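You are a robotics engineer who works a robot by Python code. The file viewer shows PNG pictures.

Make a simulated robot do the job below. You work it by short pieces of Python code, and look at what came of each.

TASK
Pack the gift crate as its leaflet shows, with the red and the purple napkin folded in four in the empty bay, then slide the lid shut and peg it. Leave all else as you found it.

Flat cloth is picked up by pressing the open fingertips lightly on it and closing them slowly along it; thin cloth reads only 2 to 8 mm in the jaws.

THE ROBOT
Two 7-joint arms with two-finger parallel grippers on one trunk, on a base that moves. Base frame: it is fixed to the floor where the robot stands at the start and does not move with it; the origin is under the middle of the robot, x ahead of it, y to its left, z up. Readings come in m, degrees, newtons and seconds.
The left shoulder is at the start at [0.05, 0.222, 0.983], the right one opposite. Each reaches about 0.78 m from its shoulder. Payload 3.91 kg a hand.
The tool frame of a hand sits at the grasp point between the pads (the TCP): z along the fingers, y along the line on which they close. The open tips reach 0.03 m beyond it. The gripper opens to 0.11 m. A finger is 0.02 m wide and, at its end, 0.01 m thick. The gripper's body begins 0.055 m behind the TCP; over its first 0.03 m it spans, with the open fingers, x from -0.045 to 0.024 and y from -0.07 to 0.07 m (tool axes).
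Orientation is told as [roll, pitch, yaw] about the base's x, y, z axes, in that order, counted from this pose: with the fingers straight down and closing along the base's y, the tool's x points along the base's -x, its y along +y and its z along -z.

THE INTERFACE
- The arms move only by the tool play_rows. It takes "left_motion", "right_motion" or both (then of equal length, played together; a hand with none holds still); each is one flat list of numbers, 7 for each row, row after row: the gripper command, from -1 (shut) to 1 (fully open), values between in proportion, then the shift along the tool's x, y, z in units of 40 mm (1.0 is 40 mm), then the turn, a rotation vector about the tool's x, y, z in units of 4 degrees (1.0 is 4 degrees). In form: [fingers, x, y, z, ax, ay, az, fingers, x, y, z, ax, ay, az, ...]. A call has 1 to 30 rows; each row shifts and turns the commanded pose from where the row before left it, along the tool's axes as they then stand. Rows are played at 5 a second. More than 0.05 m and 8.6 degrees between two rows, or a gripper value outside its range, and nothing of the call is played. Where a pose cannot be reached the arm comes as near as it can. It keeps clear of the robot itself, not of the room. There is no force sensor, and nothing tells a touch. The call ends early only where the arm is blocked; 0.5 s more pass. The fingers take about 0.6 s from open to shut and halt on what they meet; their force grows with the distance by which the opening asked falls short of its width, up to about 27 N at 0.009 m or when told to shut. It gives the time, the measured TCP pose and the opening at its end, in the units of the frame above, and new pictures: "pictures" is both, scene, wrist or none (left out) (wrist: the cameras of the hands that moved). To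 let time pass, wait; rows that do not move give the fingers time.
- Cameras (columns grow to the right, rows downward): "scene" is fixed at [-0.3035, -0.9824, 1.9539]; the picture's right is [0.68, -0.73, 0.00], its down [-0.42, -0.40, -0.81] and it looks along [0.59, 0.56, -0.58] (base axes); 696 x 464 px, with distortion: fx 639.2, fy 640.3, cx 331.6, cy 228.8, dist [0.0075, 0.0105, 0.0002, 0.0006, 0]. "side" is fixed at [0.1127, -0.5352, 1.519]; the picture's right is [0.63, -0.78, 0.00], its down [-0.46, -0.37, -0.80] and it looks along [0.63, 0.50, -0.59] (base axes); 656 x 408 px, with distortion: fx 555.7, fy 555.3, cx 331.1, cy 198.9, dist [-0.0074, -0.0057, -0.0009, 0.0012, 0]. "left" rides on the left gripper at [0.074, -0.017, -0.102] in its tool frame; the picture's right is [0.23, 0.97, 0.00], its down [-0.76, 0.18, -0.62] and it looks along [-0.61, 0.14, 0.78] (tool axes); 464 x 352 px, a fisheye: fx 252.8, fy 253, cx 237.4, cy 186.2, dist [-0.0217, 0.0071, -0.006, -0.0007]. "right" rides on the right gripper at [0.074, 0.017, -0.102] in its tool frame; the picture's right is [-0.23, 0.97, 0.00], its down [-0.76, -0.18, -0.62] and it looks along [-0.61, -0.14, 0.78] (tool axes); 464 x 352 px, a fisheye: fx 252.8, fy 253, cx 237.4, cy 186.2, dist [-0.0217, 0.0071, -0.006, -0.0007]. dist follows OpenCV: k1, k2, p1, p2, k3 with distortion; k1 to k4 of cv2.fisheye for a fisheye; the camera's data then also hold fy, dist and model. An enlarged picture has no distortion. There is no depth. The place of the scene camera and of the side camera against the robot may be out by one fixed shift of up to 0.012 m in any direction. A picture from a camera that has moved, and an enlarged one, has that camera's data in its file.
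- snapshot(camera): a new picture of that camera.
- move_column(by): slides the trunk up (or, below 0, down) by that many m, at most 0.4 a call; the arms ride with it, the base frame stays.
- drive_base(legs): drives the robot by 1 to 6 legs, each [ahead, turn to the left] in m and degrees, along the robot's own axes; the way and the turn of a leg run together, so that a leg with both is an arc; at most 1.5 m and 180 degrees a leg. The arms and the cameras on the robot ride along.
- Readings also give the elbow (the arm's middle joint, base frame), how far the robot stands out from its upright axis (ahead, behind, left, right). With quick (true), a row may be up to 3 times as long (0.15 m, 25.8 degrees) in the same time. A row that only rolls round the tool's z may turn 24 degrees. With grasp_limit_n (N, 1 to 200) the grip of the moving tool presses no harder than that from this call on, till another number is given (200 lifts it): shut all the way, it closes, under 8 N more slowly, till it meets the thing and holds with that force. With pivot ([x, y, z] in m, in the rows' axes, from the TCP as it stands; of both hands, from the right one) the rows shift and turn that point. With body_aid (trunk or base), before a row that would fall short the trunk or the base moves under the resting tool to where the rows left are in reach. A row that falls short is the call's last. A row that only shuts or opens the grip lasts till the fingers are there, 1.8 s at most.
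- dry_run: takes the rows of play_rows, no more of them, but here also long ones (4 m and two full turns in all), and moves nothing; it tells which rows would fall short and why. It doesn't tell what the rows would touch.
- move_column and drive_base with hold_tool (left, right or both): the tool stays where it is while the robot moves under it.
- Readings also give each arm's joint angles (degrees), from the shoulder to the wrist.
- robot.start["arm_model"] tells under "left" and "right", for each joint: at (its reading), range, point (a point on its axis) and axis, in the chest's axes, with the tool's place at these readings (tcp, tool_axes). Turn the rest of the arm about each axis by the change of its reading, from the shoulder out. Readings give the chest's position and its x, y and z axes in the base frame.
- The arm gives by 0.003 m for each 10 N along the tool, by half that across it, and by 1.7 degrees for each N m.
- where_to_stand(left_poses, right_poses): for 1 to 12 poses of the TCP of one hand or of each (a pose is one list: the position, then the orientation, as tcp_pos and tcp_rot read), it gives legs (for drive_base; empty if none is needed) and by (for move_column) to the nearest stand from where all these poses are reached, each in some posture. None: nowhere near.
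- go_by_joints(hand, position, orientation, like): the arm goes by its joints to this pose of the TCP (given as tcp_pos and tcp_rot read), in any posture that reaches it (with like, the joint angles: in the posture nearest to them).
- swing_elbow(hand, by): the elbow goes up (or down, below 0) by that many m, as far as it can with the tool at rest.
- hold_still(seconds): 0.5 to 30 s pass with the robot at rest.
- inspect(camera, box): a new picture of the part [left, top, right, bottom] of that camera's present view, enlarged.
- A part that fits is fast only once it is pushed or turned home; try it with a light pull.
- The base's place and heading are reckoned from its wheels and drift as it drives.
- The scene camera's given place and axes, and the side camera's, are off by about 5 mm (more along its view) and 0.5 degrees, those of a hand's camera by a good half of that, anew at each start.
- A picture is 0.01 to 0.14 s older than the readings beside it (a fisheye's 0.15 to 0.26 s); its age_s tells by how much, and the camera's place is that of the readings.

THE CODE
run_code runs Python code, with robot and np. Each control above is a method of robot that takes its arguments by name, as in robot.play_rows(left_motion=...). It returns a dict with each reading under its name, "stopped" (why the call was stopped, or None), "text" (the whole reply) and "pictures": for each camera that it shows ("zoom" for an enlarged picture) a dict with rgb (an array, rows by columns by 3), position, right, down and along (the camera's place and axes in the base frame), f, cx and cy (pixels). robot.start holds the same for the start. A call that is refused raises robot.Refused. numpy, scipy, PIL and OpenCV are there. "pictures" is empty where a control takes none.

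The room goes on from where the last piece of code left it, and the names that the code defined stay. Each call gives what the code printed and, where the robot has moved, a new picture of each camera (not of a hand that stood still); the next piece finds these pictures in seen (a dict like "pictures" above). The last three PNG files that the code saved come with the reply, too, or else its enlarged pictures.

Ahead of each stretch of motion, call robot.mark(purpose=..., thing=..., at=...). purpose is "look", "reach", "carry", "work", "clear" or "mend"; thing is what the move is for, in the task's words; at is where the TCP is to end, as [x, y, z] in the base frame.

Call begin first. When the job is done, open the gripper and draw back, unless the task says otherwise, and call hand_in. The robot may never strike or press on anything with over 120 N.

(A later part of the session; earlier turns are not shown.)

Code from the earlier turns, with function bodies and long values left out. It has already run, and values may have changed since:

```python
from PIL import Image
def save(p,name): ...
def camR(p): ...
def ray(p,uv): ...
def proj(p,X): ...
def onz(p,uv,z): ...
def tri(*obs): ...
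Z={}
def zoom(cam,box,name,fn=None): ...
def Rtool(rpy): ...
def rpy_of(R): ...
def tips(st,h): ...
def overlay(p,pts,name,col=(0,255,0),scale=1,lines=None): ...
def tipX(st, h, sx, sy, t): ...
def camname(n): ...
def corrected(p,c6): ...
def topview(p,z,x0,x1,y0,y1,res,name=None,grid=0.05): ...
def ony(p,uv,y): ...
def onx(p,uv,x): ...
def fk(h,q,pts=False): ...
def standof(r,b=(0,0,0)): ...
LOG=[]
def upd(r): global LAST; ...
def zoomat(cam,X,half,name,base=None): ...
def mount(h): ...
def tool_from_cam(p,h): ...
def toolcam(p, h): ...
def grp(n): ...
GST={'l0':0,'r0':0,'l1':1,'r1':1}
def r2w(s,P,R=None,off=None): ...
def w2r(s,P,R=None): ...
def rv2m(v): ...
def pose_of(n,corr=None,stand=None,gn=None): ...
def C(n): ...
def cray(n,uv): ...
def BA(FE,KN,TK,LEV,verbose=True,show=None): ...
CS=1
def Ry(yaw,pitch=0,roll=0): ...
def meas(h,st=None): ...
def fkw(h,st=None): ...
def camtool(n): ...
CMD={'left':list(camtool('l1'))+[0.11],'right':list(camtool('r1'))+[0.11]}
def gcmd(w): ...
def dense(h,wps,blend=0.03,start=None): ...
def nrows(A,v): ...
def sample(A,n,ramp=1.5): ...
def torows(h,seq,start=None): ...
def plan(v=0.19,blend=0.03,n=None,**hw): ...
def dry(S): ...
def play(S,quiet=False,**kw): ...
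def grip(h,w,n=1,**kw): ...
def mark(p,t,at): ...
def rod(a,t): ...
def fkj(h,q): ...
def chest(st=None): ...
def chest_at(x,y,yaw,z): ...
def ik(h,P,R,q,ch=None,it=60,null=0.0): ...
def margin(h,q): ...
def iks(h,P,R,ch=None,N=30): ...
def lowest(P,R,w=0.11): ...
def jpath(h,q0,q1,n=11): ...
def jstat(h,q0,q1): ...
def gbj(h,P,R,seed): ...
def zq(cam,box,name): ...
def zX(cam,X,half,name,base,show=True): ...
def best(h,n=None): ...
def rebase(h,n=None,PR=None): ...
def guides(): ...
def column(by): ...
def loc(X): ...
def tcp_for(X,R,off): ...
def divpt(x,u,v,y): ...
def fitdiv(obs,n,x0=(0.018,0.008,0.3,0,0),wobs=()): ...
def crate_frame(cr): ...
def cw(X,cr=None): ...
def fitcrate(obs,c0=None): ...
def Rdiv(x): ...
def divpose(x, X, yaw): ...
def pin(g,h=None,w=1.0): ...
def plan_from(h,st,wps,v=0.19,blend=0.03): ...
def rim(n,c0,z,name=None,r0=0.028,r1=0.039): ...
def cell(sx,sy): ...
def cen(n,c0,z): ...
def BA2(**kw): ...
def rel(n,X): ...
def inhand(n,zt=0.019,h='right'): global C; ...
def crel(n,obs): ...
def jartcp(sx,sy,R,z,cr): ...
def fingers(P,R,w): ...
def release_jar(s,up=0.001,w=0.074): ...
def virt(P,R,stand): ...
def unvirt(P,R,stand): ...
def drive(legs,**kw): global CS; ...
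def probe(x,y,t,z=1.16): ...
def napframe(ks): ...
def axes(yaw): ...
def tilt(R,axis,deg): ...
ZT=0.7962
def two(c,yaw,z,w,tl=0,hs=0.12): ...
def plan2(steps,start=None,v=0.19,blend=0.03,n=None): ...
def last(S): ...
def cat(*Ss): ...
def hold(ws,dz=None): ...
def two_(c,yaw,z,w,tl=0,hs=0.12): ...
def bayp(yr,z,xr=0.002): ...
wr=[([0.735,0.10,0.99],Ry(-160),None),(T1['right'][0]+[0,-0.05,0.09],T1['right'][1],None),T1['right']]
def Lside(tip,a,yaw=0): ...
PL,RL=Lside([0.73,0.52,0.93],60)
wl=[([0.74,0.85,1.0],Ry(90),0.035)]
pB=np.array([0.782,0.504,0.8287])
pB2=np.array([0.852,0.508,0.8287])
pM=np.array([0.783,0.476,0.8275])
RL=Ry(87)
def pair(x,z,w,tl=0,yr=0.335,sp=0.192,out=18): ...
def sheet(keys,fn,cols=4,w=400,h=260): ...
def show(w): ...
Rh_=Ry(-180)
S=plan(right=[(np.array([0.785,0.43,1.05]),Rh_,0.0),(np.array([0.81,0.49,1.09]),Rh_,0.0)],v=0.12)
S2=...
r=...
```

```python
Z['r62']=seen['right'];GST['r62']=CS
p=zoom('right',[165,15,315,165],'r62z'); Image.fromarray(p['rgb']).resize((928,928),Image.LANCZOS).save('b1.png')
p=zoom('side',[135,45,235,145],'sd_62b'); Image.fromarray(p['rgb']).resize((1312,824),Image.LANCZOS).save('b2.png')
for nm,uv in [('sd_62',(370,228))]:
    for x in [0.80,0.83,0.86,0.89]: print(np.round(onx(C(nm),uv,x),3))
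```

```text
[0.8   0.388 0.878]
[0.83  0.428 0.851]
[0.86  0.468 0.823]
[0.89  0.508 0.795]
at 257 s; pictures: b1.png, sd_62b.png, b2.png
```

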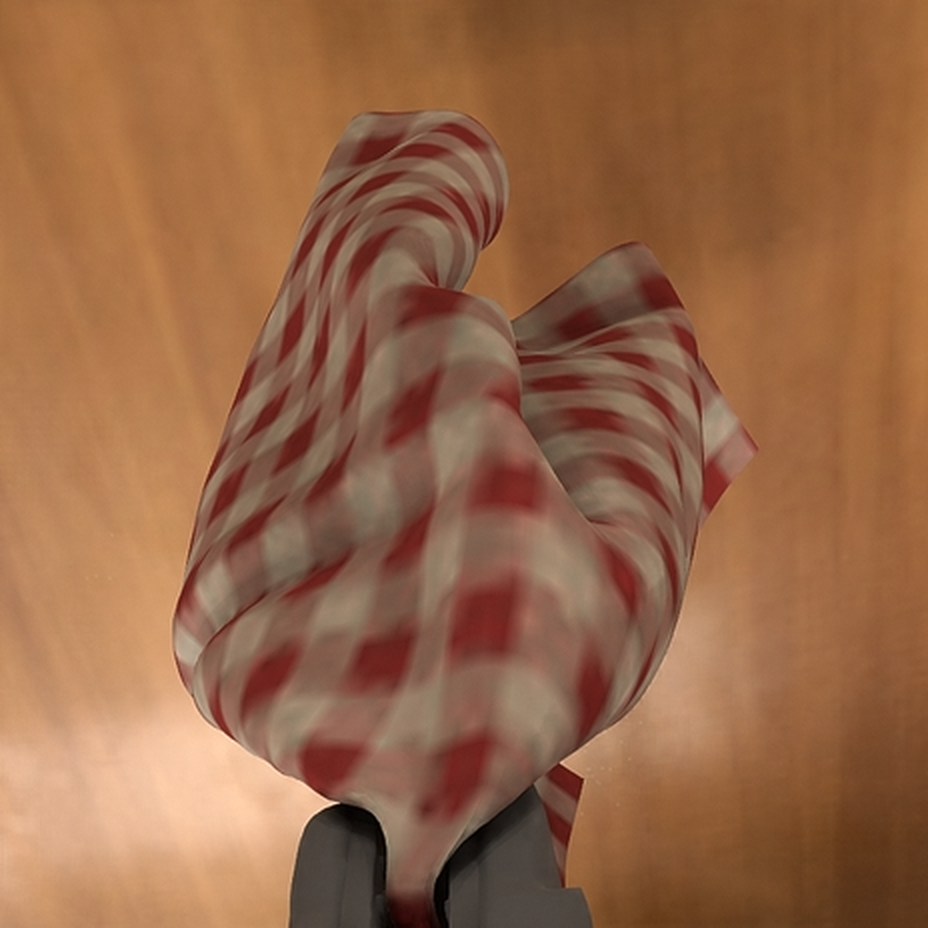

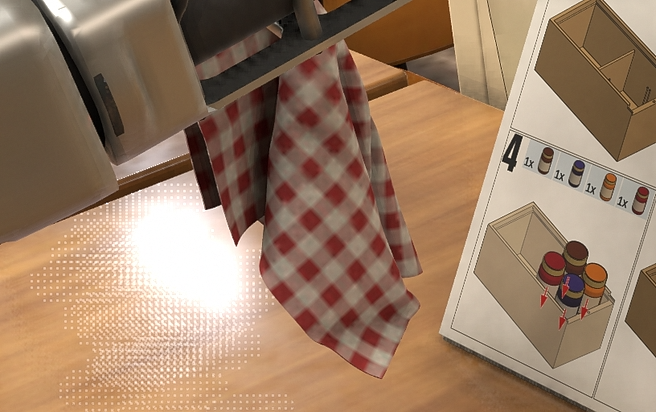

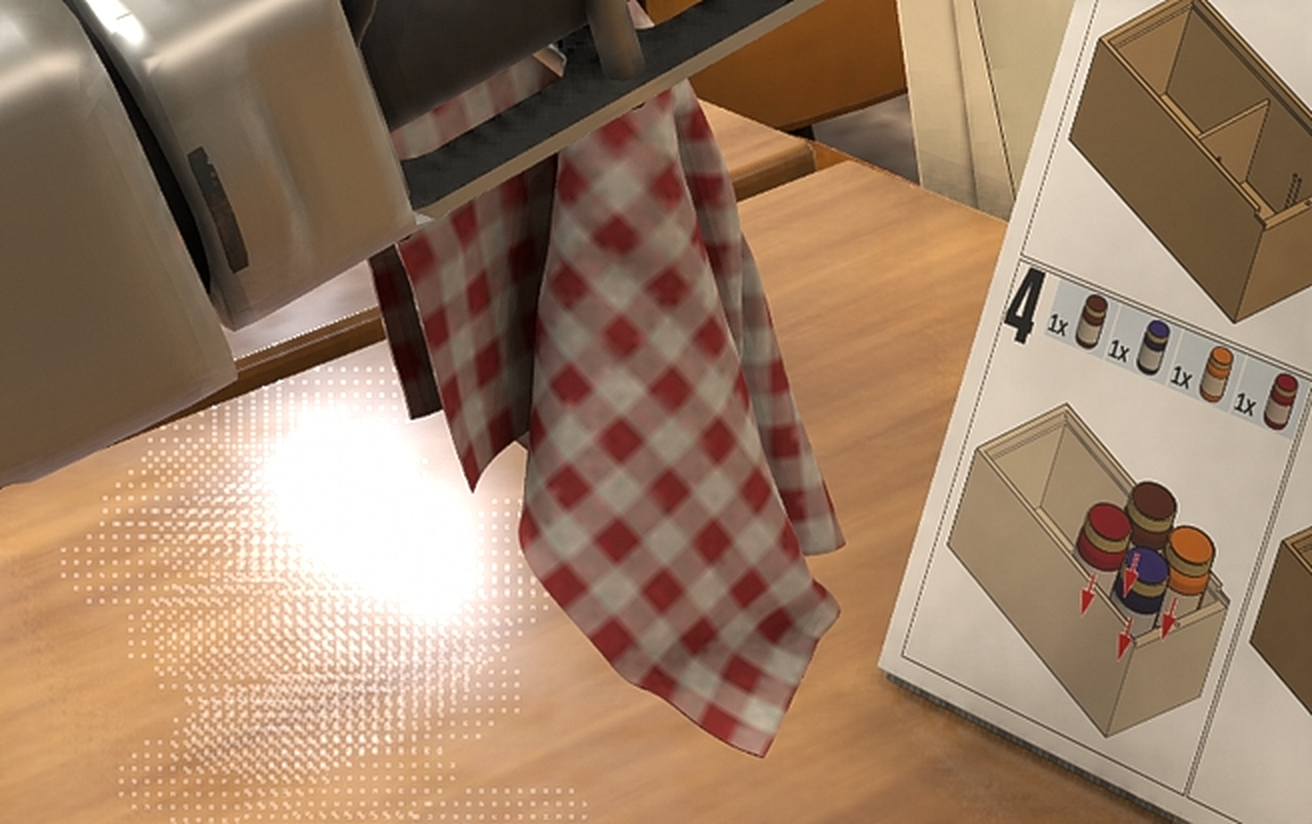

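```python
S=plan(right=[(np.array([0.805,0.49,1.045]),Rh_,0.0),(np.array([0.72,0.49,0.965]),Rh_,0.0),(np.array([0.66,0.49,0.905]),Rh_,0.0),(np.array([0.62,0.49,0.885]),Rh_,0.0)],v=0.13)
r=dry(S)
if 'every row' in r['text']:
    mark('mend','red napkin',S['right'][-1][0])
    r=play(S,pictures='wrist'); Z['r63']=r['pictures']['right'];GST['r63']=CS
    p=zoom('side',[75,85,275,215],'sd_63')
    topview(C('sd_63'),ZT+0.002,0.55,0.95,0.28,0.72,0.0005,'tv63')
```

```text
rows 13 | every row is in reach
right at [0.6181 0.4901 0.8873] [  -0.3    0.5 -179.9] err mm [-1.9  0.1  2.3] deg [ 0.3 -0.5  0.1] w 0.0071 q [80.4, 13.4, -102.7, 129.3, -107.3, 84.5, 122.9] elbow [0.7723, 0.2316, 1.1097] chest z 1.1636 t 260.4
at 260 s; pictures: scene, right, side, sd_63.png, tv63.png
```

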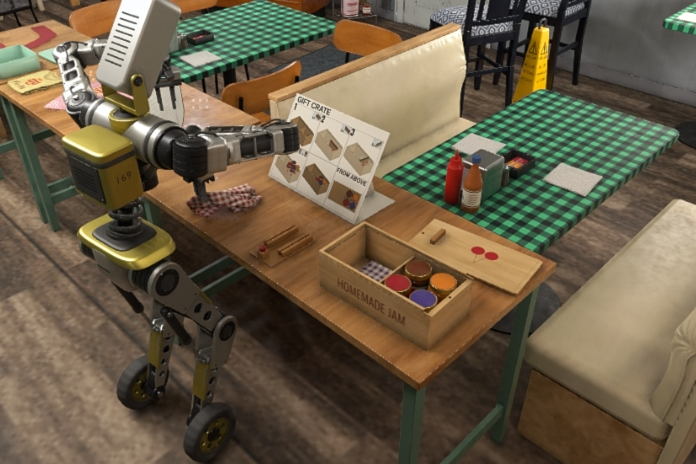

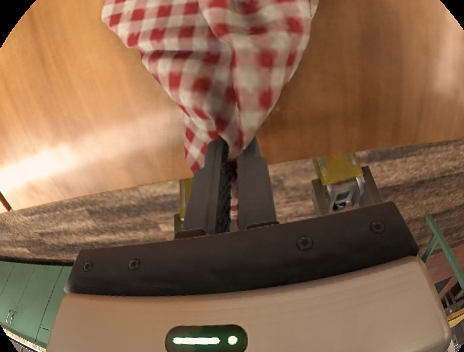

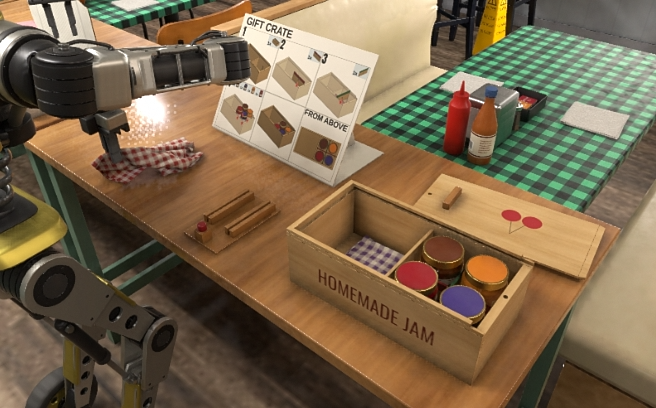

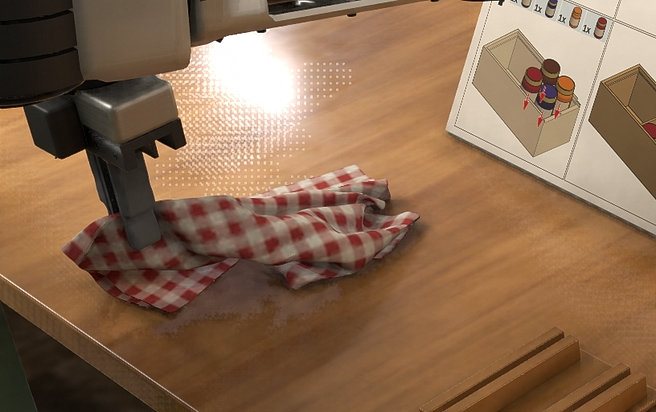

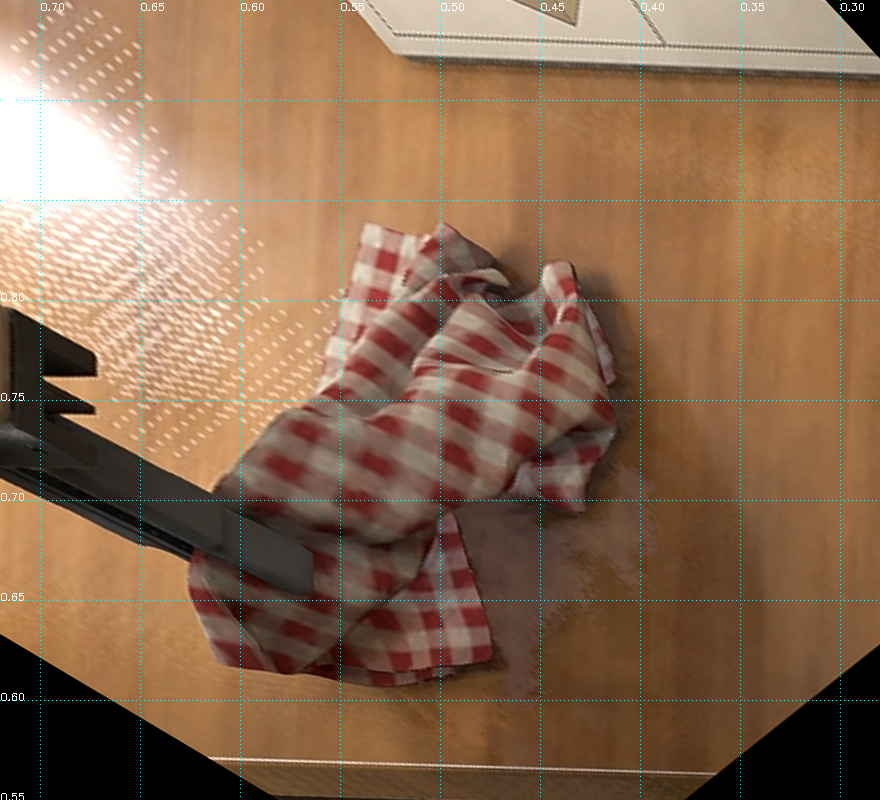

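```python
S=plan(left=[(np.array([0.81,0.66,1.0]),Ry(130),0.034),(np.array([0.822,0.55,0.89]),Ry(165),0.034)],v=0.2)
r=dry(S)
if 'every row' in r['text']:
    mark('mend','red napkin',S['left'][-1][0])
    r=play(S,pictures='wrist'); Z['l64']=r['pictures']['left'];GST['l64']=CS
    topview(C('l64'),ZT+0.002,0.70,0.90,0.42,0.62,0.00025,'tv64',grid=0.02)
    p=zoom('side',[75,85,275,215],'sd_64')
```

```text
rows 15 | every row is in reach
left at [0.8229 0.5525 0.8877] [ -0.1  -0.2 165.2] err mm [ 0.9  2.5 -2.3] deg [0.1 0.2 0.2] w 0.0335 q [93.2, 16.8, -110.4, 92.3, -87.3, 70.6, 54.3] elbow [0.7232, 0.7913, 1.1732] chest z 1.1636 t 263.8
at 264 s; pictures: scene, left, side, tv64.png, sd_64.png
```

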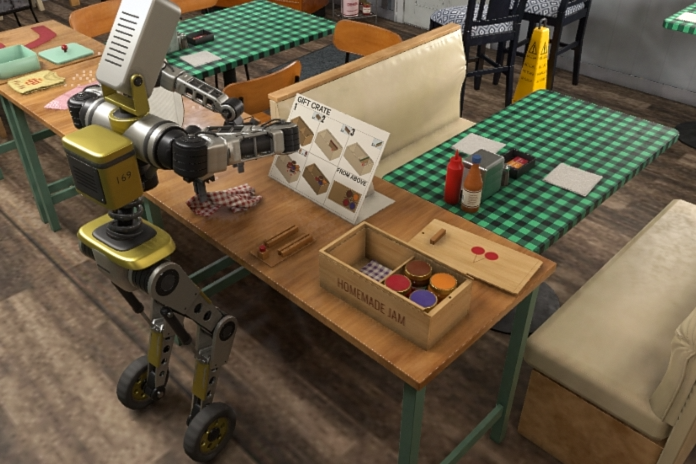

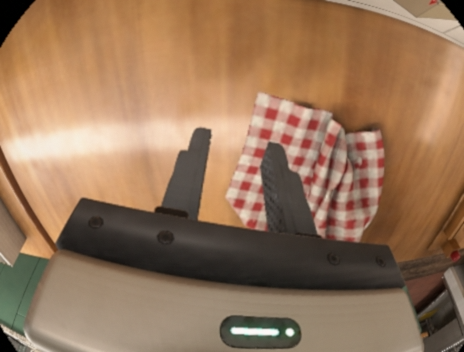

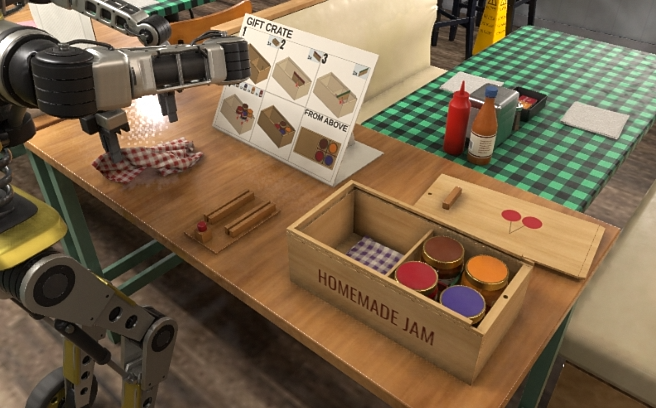

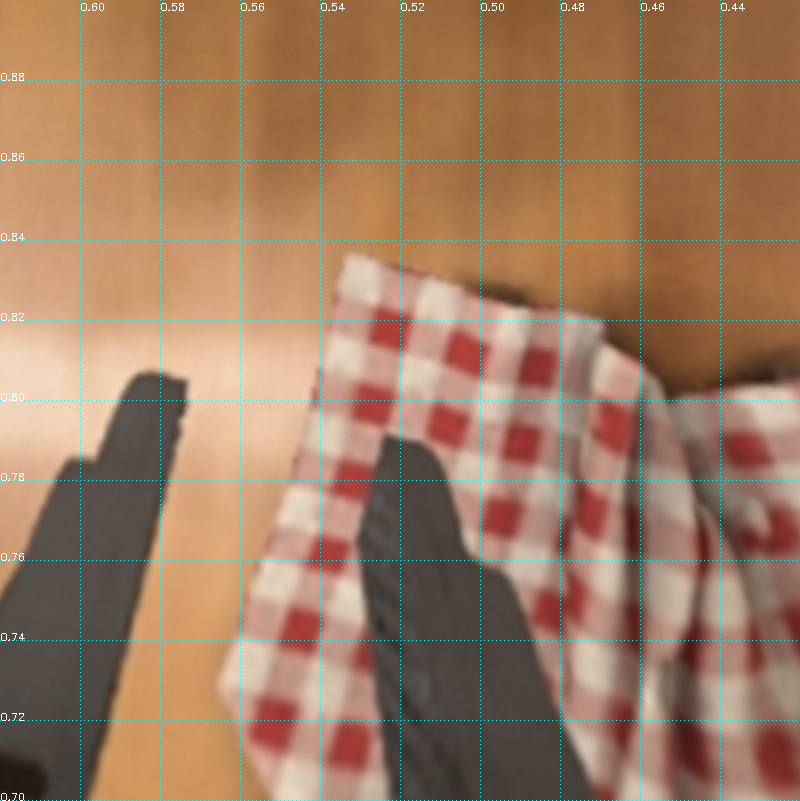

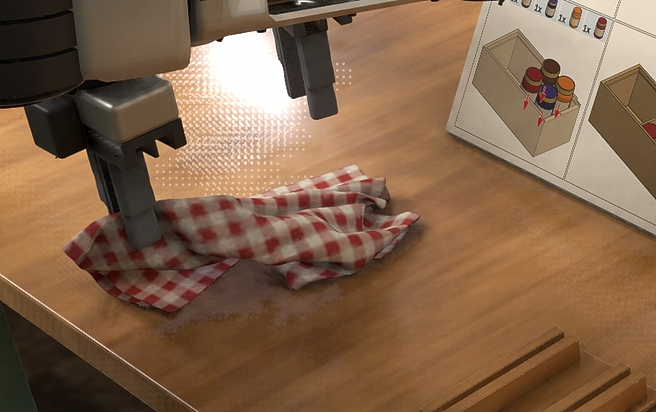

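```python
cLF=np.array([0.837,0.534])+0.016*np.array([-0.961,0.276])+0.024*np.array([-0.276,-0.961])-[0.0005,0.0015]
RLF=Ry(164)
S0=plan(left=[(np.r_[cLF,0.85],RLF,0.034),(np.r_[cLF,0.828],RLF,0.034)],v=0.11,blend=0.012)
ws=[0.027,0.020,0.013,0.007,0.002,0.0,0.0]; dz=[0,0,0,0.001,0.002,0.004,0.005]
S1={'left':[(np.r_[cLF,0.828+d],RLF,w) for w,d in zip(ws,dz)]}
S=cat(S0,S1); r=dry(S)
if 'every row' in r['text']:
    mark('mend','red napkin',np.r_[cLF,0.828])
    r=play(S,pictures='wrist'); Z['l65']=r['pictures']['left'];GST['l65']=CS
    p=zoom('side',[75,85,275,215],'sd_65')
```

```text
rows 12 | every row is in reach
left at [0.8163 0.5152 0.8328] [  0.    0.3 164.2] err mm [ 1.8  1.3 -0.2] deg [-0.1 -0.3  0.2] w 0.0062 q [86.6, 9.0, -112.7, 85.8, -92.2, 66.5, 56.9] elbow [0.732, 0.755, 1.1369] chest z 1.1635 t 266.9
at 267 s; pictures: scene, left, side, sd_65.png
```

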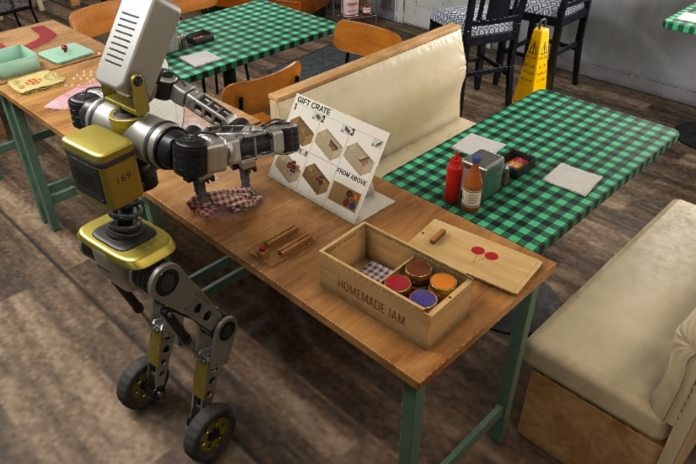

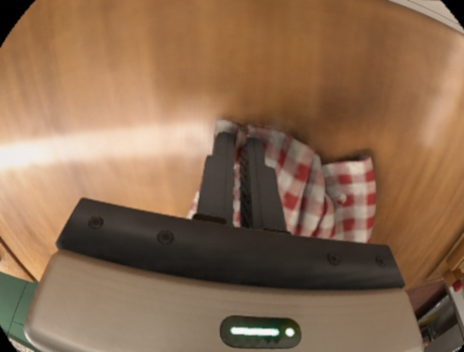

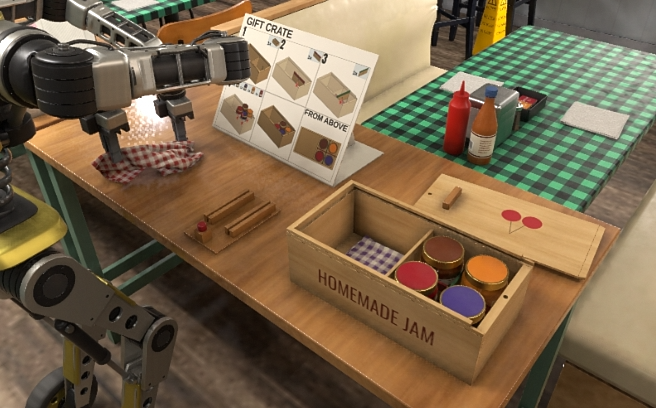

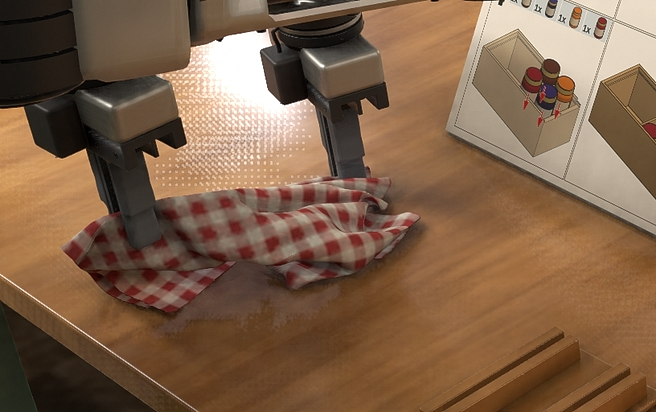

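```python
p=robot.snapshot(camera='right')['pictures']['right']; Z['r65']=p; GST['r65']=CS
Image.fromarray(p['rgb']).resize((928,704),Image.LANCZOS).save('b1.png')
p=zoom('right',[130,70,270,210],'r65z'); Image.fromarray(p['rgb']).resize((928,928),Image.LANCZOS).save('b2.png')
for uv in [(192,172),(185,130),(105,20)]: print(np.round(onz(C('r65'),uv,ZT+0.002),3))
```

```text
[0.574 0.544 0.798]
[0.617 0.536 0.798]
[0.73  0.569 0.798]
at 267 s; pictures: b1.png, r65z.png, b2.png
```

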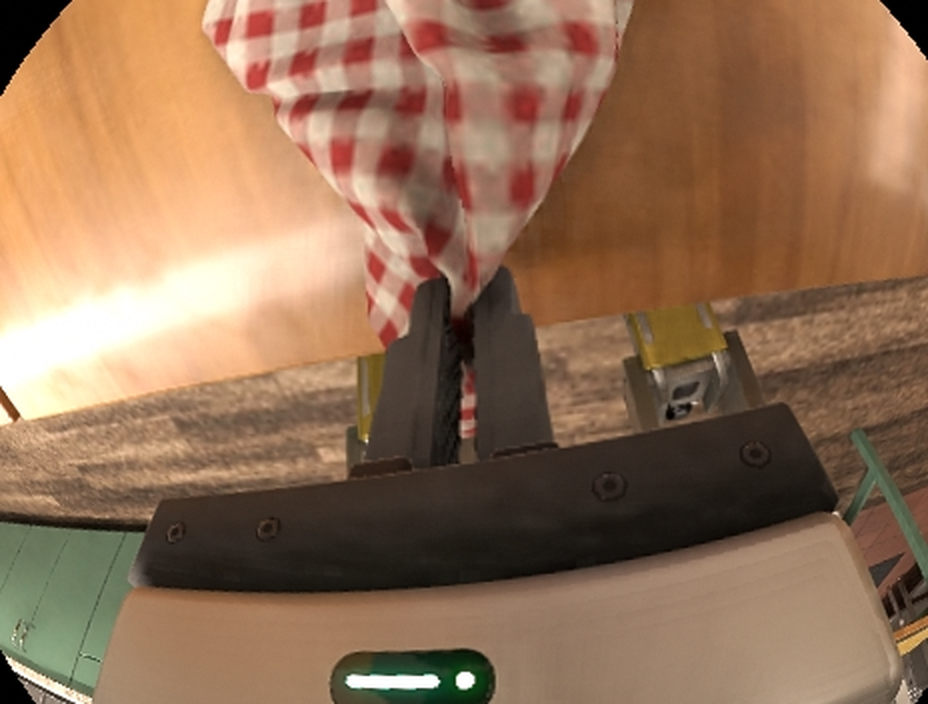

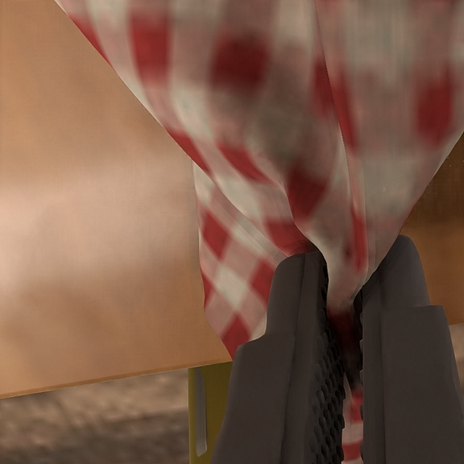

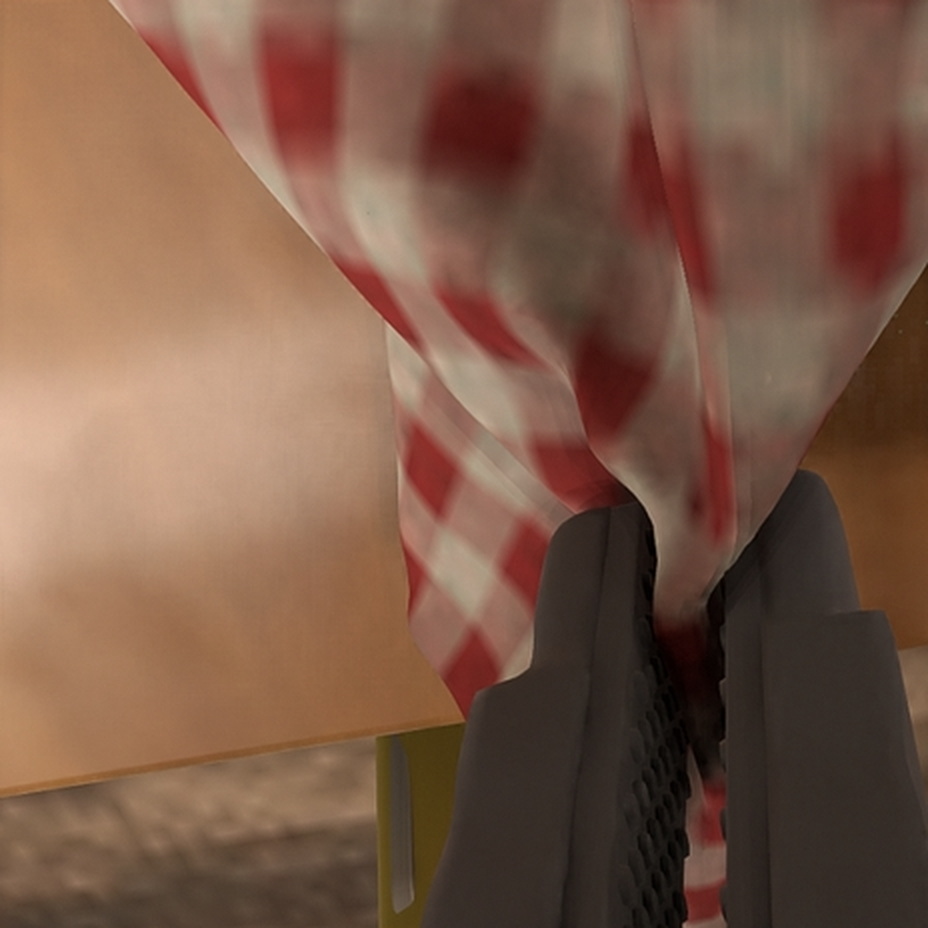

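```python
def two_pts(pr,pl,Rr,Rl,wr=0.0,wl=0.0): return {'right':(np.array(pr,float),Rr,wr),'left':(np.array(pl,float),Rl,wl)}
steps=[two_pts((0.625,0.46,0.96),(0.82,0.49,0.94),Rh_,Ry(170)),
       two_pts((0.63,0.44,1.035),(0.825,0.475,1.035),Rh_,Ry(175))]
S1=plan2(steps,v=0.15,blend=0.03)
steps=[two_pts((0.63,0.45,1.005),(0.825,0.485,1.005),Rh_,Ry(175)),
       two_pts((0.635,0.53,0.925),(0.825,0.58,0.91),Rh_,Ry(175)),
       two_pts((0.64,0.60,0.87),(0.825,0.67,0.845),Rh_,Ry(175))]
S2=plan2(steps,start=last(S1),v=0.13,blend=0.03)
r=dry(cat(S1,S2))
print([round(float(np.linalg.norm(a[0]-b[0])),3) for a,b in zip(cat(S1,S2)['right'],cat(S1,S2)['left'])])
```

```text
rows 22 | every row is in reach
[0.202, 0.201, 0.2, 0.199, 0.198, 0.198, 0.198, 0.198, 0.198, 0.198, 0.198, 0.199, 0.199, 0.198, 0.198, 0.198, 0.198, 0.199, 0.199, 0.199, 0.199, 0.199]
at 267 s; pictures: scene, side
```

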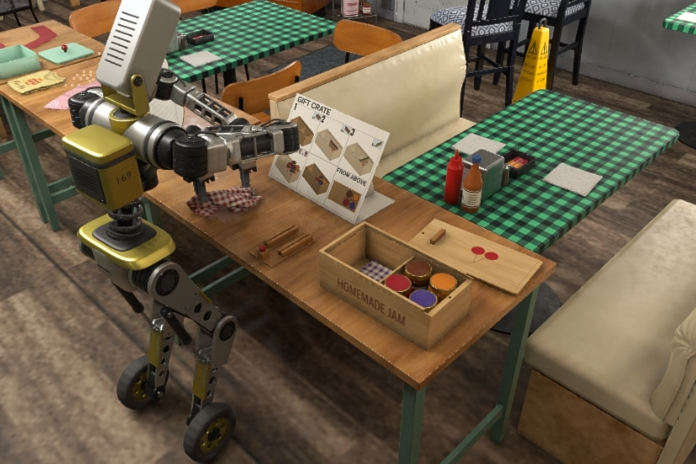

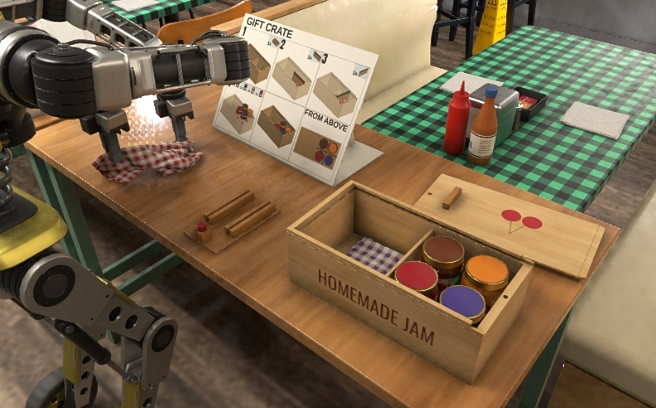

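```python
mark('mend','red napkin',S2['right'][-1][0])
r=play(S1,pictures='wrist'); Z['r66']=r['pictures']['right'];GST['r66']=CS;Z['l66']=r['pictures']['left'];GST['l66']=CS
p=zoom('side',[75,65,275,215],'sd_66')
```

```text
right at [0.6269 0.4417 1.0385] [  -0.3    0.5 -179.9] err mm [-3.1  1.7  3.5] deg [ 0.3 -0.5  0.1] w 0.0071 q [96.6, 24.9, -78.7, 137.7, -76.0, 94.8, 119.1] elbow [0.7612, 0.1733, 1.1983] chest z 1.1632 t 269.3
left at [0.8258 0.4755 1.0359] [ -0.1   0.2 175.4] err mm [0.8 0.5 0.9] deg [ 0.1 -0.2  0.4] w 0.0061 q [105.9, 5.3, -98.2, 82.4, -73.6, 85.8, 65.5] elbow [0.7286, 0.7318, 1.2422] chest z 1.1632 t 269.3
at 269 s; pictures: scene, right, left, side, sd_66.png
```

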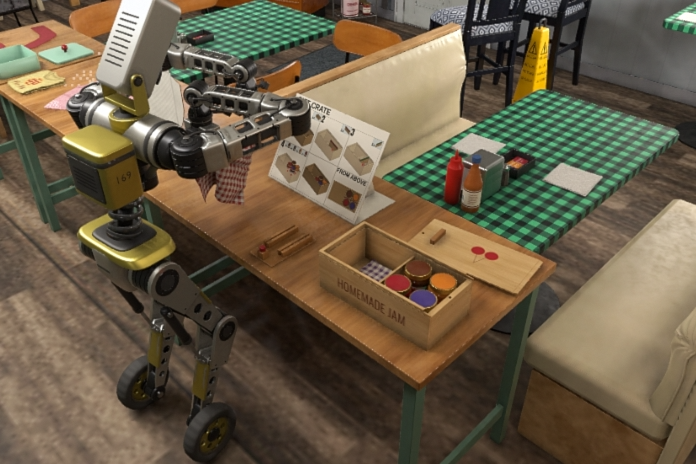

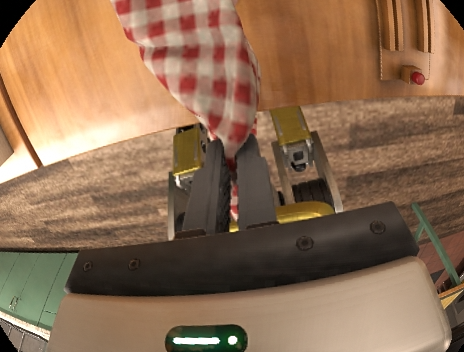

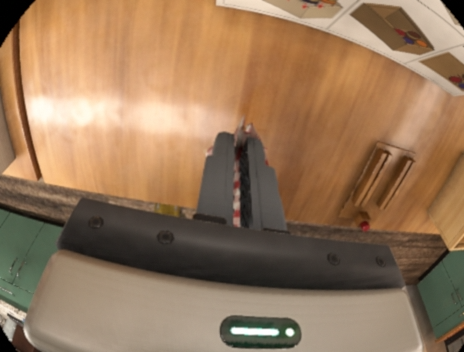

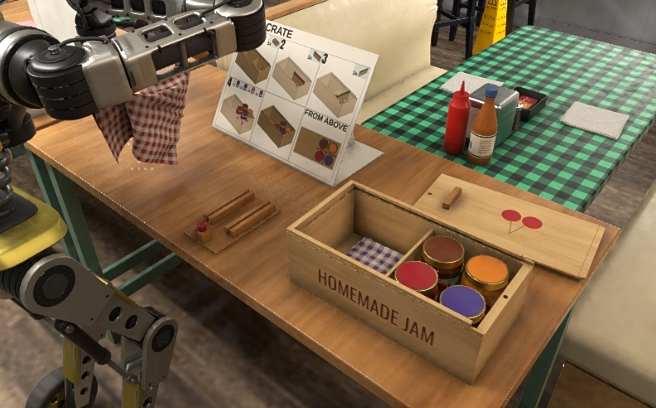

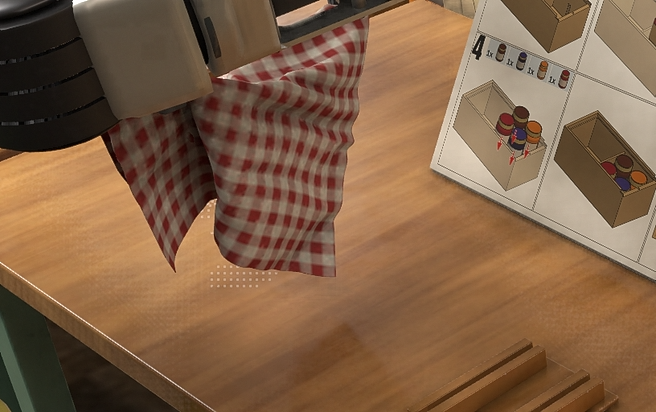

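```python
print(np.round(ony(C('sd_66'),(336,277),0.46),3))
r=play(S2,pictures='wrist'); Z['r67']=r['pictures']['right'];GST['r67']=CS;Z['l67']=r['pictures']['left'];GST['l67']=CS
p=zoom('side',[55,75,255,205],'sd_67')
topview(C('sd_67'),ZT+0.002,0.55,0.95,0.32,0.76,0.0005,'tv67')
```

```text
[0.756 0.46  0.783]
right at [0.6397 0.601  0.8721] [  -0.2    0.3 -179.8] err mm [-0.3  1.   2.1] deg [ 0.2 -0.3  0.2] w 0.0071 q [79.6, -5.5, -101.6, 103.6, -103.1, 82.3, 116.2] elbow [0.7627, 0.3305, 1.1067] chest z 1.1636 t 274.1
left at [0.8267 0.6711 0.8457] [  0.    0.2 175.3] err mm [1.7 1.1 0.7] deg [-0.  -0.2  0.3] w 0.0061 q [90.3, 34.0, -114.9, 95.9, -92.7, 65.3, 52.5] elbow [0.6851, 0.8752, 1.1564] chest z 1.1636 t 274.1
at 274 s; pictures: scene, right, left, side, sd_67.png, tv67.png
```

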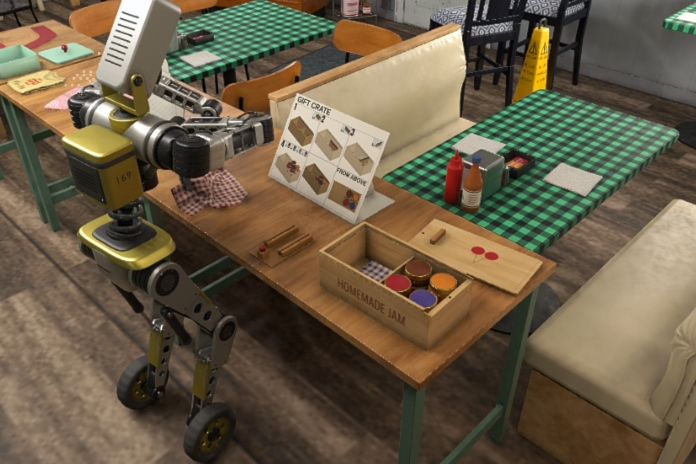

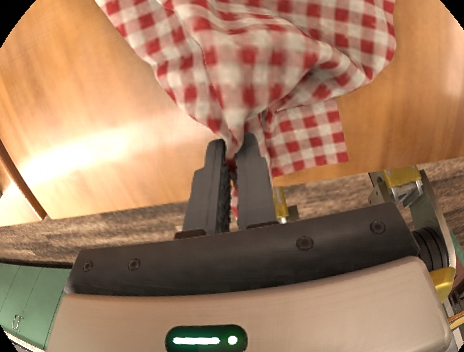

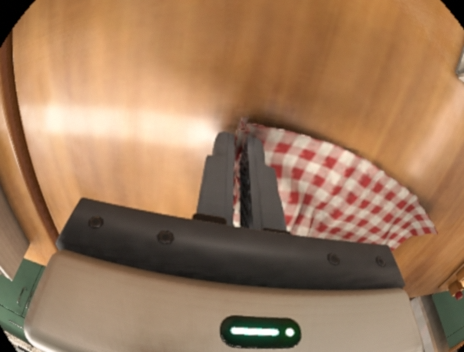

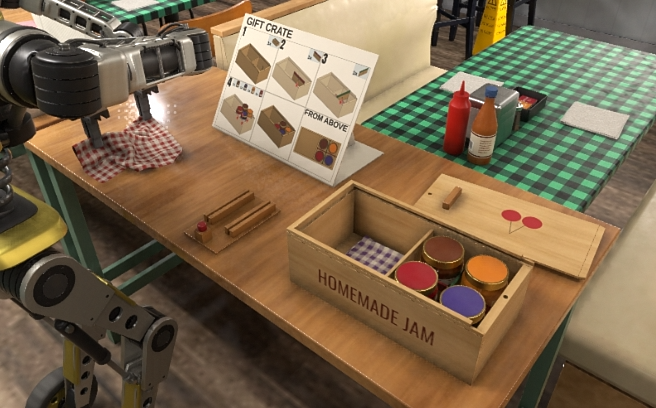

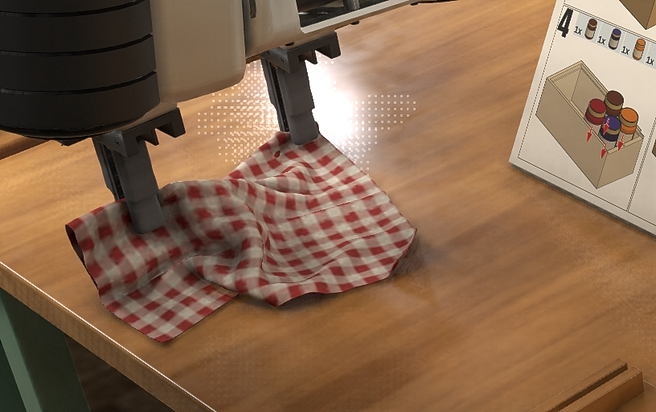

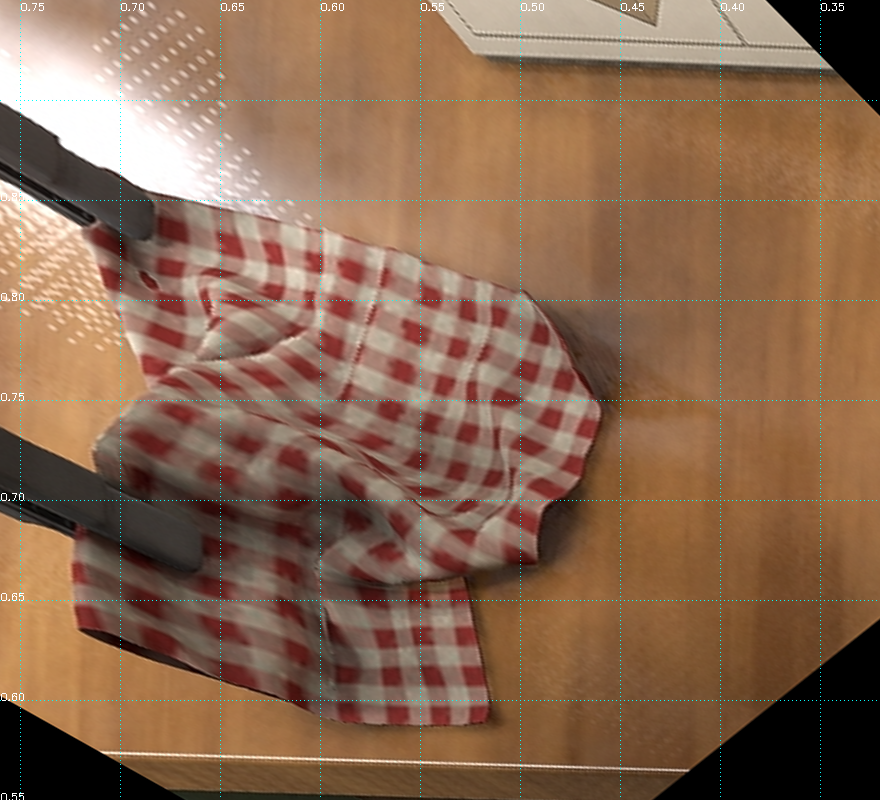

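```python
Pr=CMD['right'][0].copy(); Pl=CMD['left'][0].copy()
S0={'right':[(Pr,Rh_,0.034),(Pr,Rh_,0.034)],'left':[tuple(CMD['left'])]*2}
Sr=plan_from('right',S0['right'][-1],[(Pr+[0.005,-0.005,0.05],Rh_,0.034),(np.array([0.72,0.55,0.94]),Ry(-186),0.034),(np.array([0.80,0.51,0.91]),Ry(-193),0.034)],v=0.13)
n=len(Sr)
A=dense('left',[(np.array([0.85,0.775,0.84]),Ry(170),0.0)],0.02)
Sl=[tuple(CMD['left'])]*2+sample(A,n-2)
S=cat(S0,{'right':Sr,'left':Sl}); r=dry(S)
if 'every row' in r['text']:
    mark('mend','red napkin',S['right'][-1][0])
    r=play(S,pictures='wrist'); Z['r68']=r['pictures']['right'];GST['r68']=CS;Z['l68']=r['pictures']['left'];GST['l68']=CS
    p=zoom('side',[55,75,255,205],'sd_68')
    topview(C('r68'),ZT+0.002,0.66,0.90,0.42,0.70,0.0003,'tv68',grid=0.02)
```

```text
rows 13 | every row is in reach
right at [0.7987 0.511  0.9148] [ -0.5   0.  167.1] err mm [-1.3  1.   4.8] deg [ 0.5 -0.1  0.1] w 0.0339 q [84.2, 16.4, -94.4, 96.6, -96.4, 84.2, 98.9] elbow [0.7709, 0.2166, 1.1325] chest z 1.1635 t 277.5
left at [0.8503 0.7756 0.8402] [  0.   -0.1 170.4] err mm [0.3 0.6 0.2] deg [0.  0.1 0.4] w 0.0062 q [89.1, 44.3, -114.3, 87.0, -89.3, 65.1, 27.7] elbow [0.6488, 0.9135, 1.1506] chest z 1.1635 t 277.5
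at 278 s; pictures: scene, right, left, side, sd_68.png, tv68.png
```

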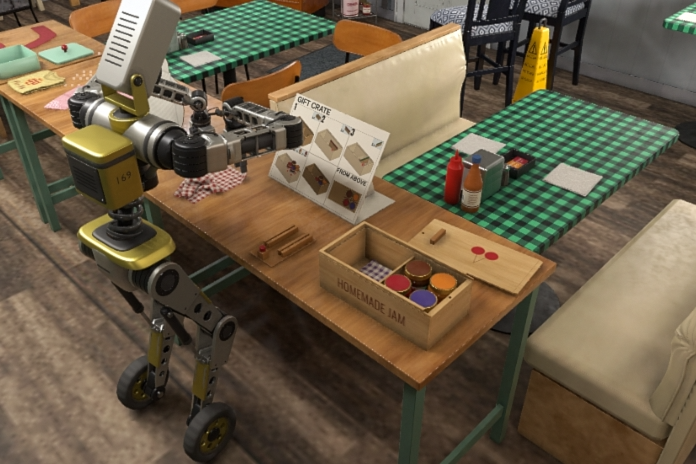

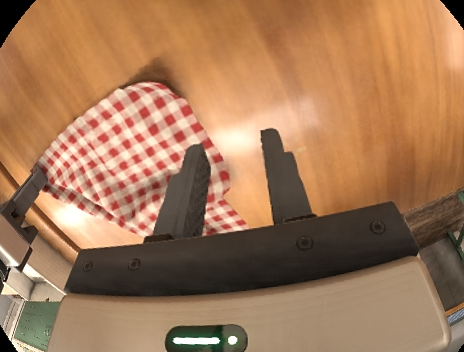

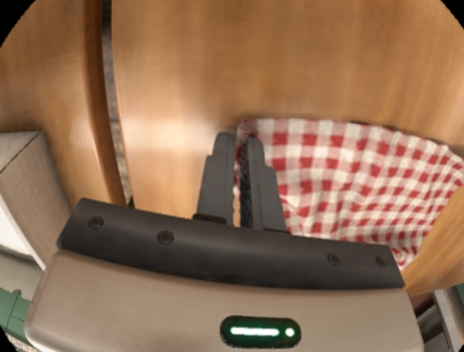

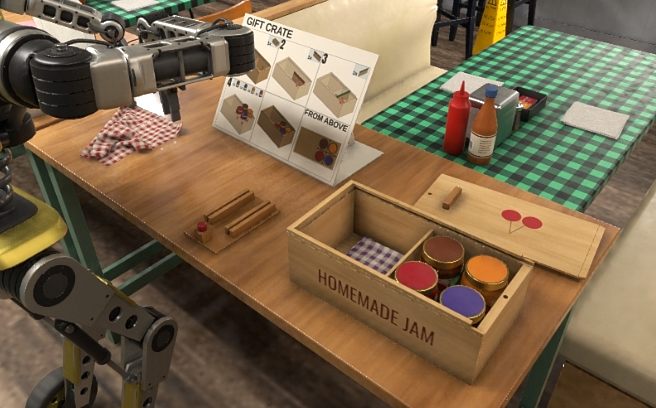

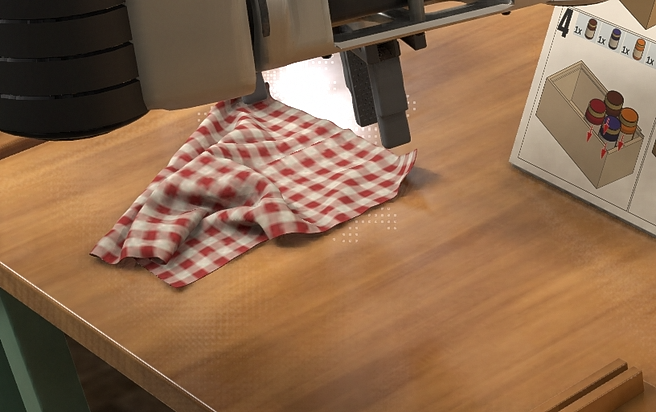

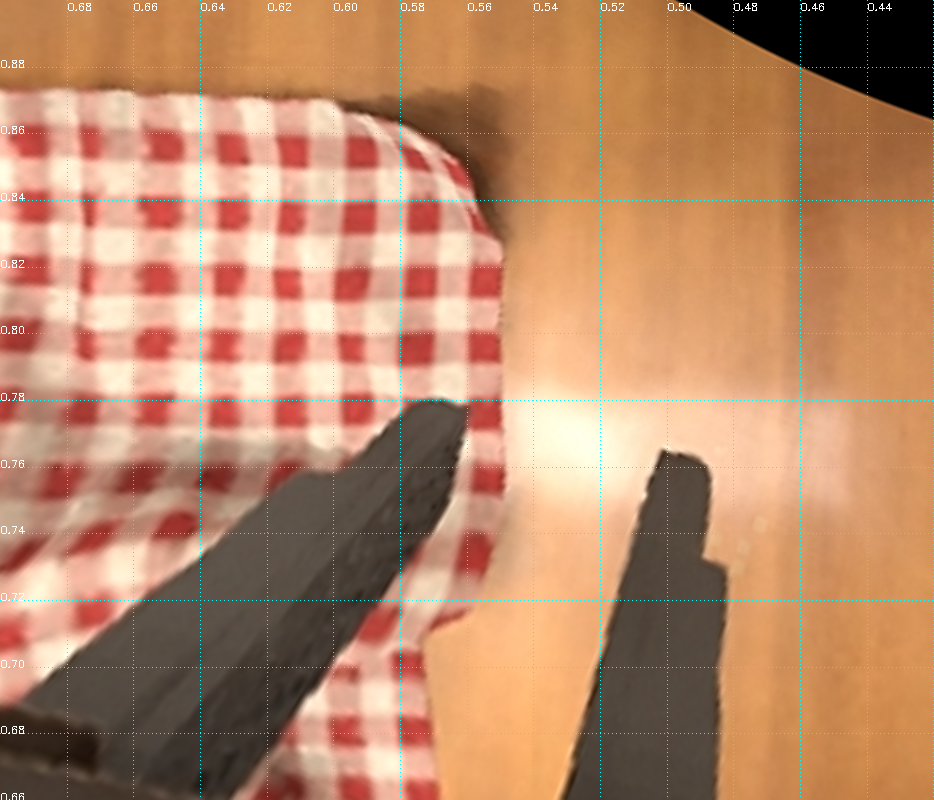

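```python
cFR=np.array([0.853,0.571]); RFR=Ry(-180)
S0=plan(right=[(np.r_[cFR-[0.004,0.004],0.865],RFR,0.036),(np.r_[cFR,0.85],RFR,0.036),(np.r_[cFR,0.828],RFR,0.036)],v=0.13,blend=0.012)
ws=[0.028,0.021,0.014,0.007,0.002,0.0,0.0]; dz=[0,0,0,0.001,0.002,0.004,0.005]
S1={'right':[(np.r_[cFR,0.828+d],RFR,w) for w,d in zip(ws,dz)]}
S=cat(S0,S1); n=len(S['right'])
S['left']=sample(dense('left',[(np.array([0.852,0.768,0.838]),Ry(180),0.0)],0.02),n)
r=dry(S)
if 'every row' in r['text']:
    mark('mend','red napkin',np.r_[cFR,0.828])
    r=play(S,pictures='wrist'); Z['r69']=r['pictures']['right'];GST['r69']=CS;Z['l69']=r['pictures']['left'];GST['l69']=CS
    p=zoom('side',[55,75,255,205],'sd_69')
```

```text
rows 14 | every row is in reach
right at [0.8537 0.5724 0.8355] [  -0.1    0.2 -179.9] err mm [0.7 1.4 2.5] deg [ 0.1 -0.2  0.1] w 0.0018 q [76.7, -0.4, -98.0, 65.1, -99.0, 77.3, 72.6] elbow [0.7648, 0.304, 1.0903] chest z 1.1635 t 280.7
left at [0.8534 0.7708 0.8357] [  0.3   0.1 180. ] err mm [ 1.4  2.8 -2.3] deg [-0.3 -0.1 -0. ] w 0.0061 q [88.4, 43.3, -113.9, 86.5, -89.6, 64.8, 38.2] elbow [0.6527, 0.9092, 1.1482] chest z 1.1635 t 280.7
at 281 s; pictures: scene, right, left, side, sd_69.png
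```

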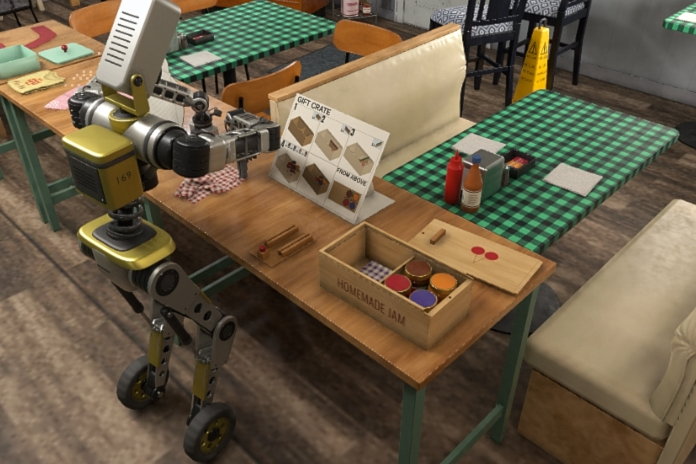

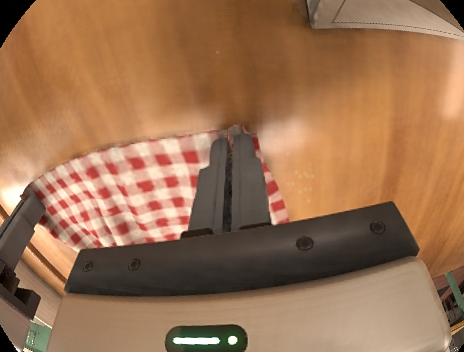

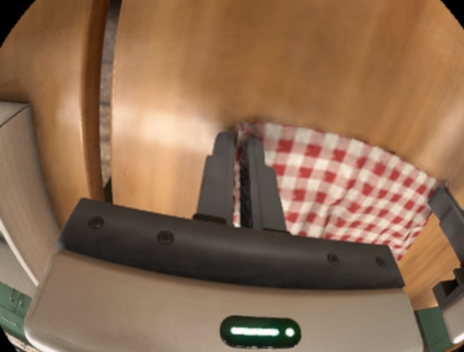

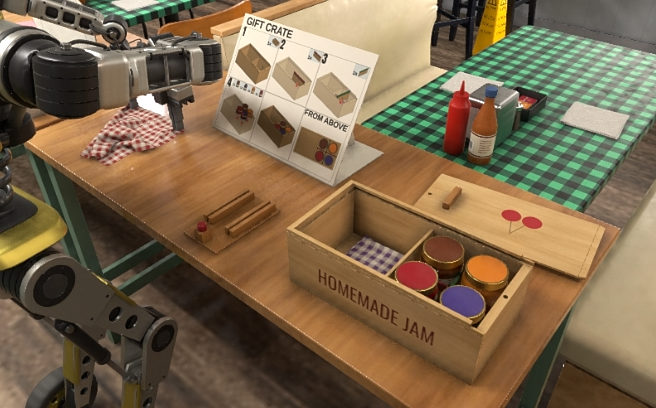

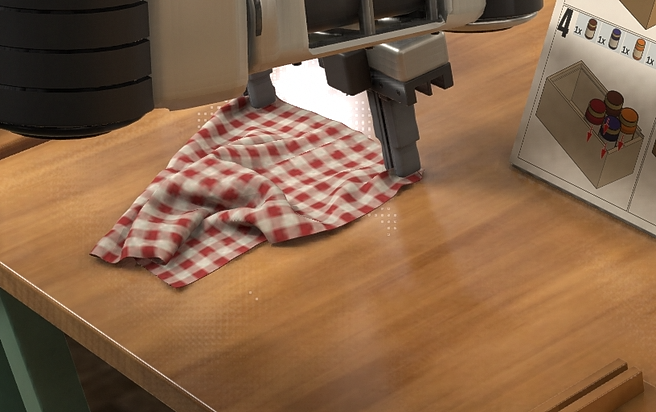

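```python
def pair2(x,z,w=0.0,tl=0,yc=0.50,sp=0.197):
    Rr=tilt(Ry(-180),[0,1,0],tl); Rl=tilt(Ry(180),[0,1,0],tl)
    return {'right':(np.array([x,yc-sp/2,z])-0.03*Rr[:,2],Rr,w),'left':(np.array([x,yc+sp/2,z])-0.03*Rl[:,2],Rl,w)}
S1=plan2([pair2(0.83,0.90,0,5,0.65),pair2(0.82,1.03,0,12,0.57),pair2(0.85,1.07,0,15,0.51)],v=0.15,blend=0.04)
S2=plan2([pair2(0.80,1.03,0,15,0.51),pair2(0.68,0.935,0,10,0.51)],start=last(S1),v=0.12)
S3=plan2([pair2(0.76,0.89,0,5,0.51),pair2(0.82,0.802,0,0,0.51)],start=last(S2),v=0.1)
r=dry(cat(S1,S2,S3))
if 'every row' in r['text']:
    mark('mend','red napkin',S1['right'][-1][0])
    r=play(S1,pictures='wrist'); Z['r70']=r['pictures']['right'];GST['r70']=CS;Z['l70']=r['pictures']['left'];GST['l70']=CS
    p=zoom('side',[85,25,295,185],'sd_70')
```

```text
rows 36 | every row is in reach
right at [0.857  0.4093 1.1008] [ -0.3 -15.  180. ] err mm [-0.7 -2.2  1.8] deg [ 0.3 -0.  -0.1] w 0.0018 q [106.4, 25.5, -92.0, 77.8, -63.2, 105.4, 61.1] elbow [0.753, 0.1702, 1.2416] chest z 1.1618 t 283.8
left at [0.8589 0.6094 1.0975] [   0.1  -14.8 -179.8] err mm [ 1.1  0.9 -1.5] deg [-0.1 -0.2  0.2] w 0.0061 q [110.7, 17.3, -101.4, 69.0, -59.1, 102.9, 46.6] elbow [0.708, 0.7948, 1.2599] chest z 1.1618 t 283.8
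at 284 s; pictures: scene, right, left, side, sd_70.png
```

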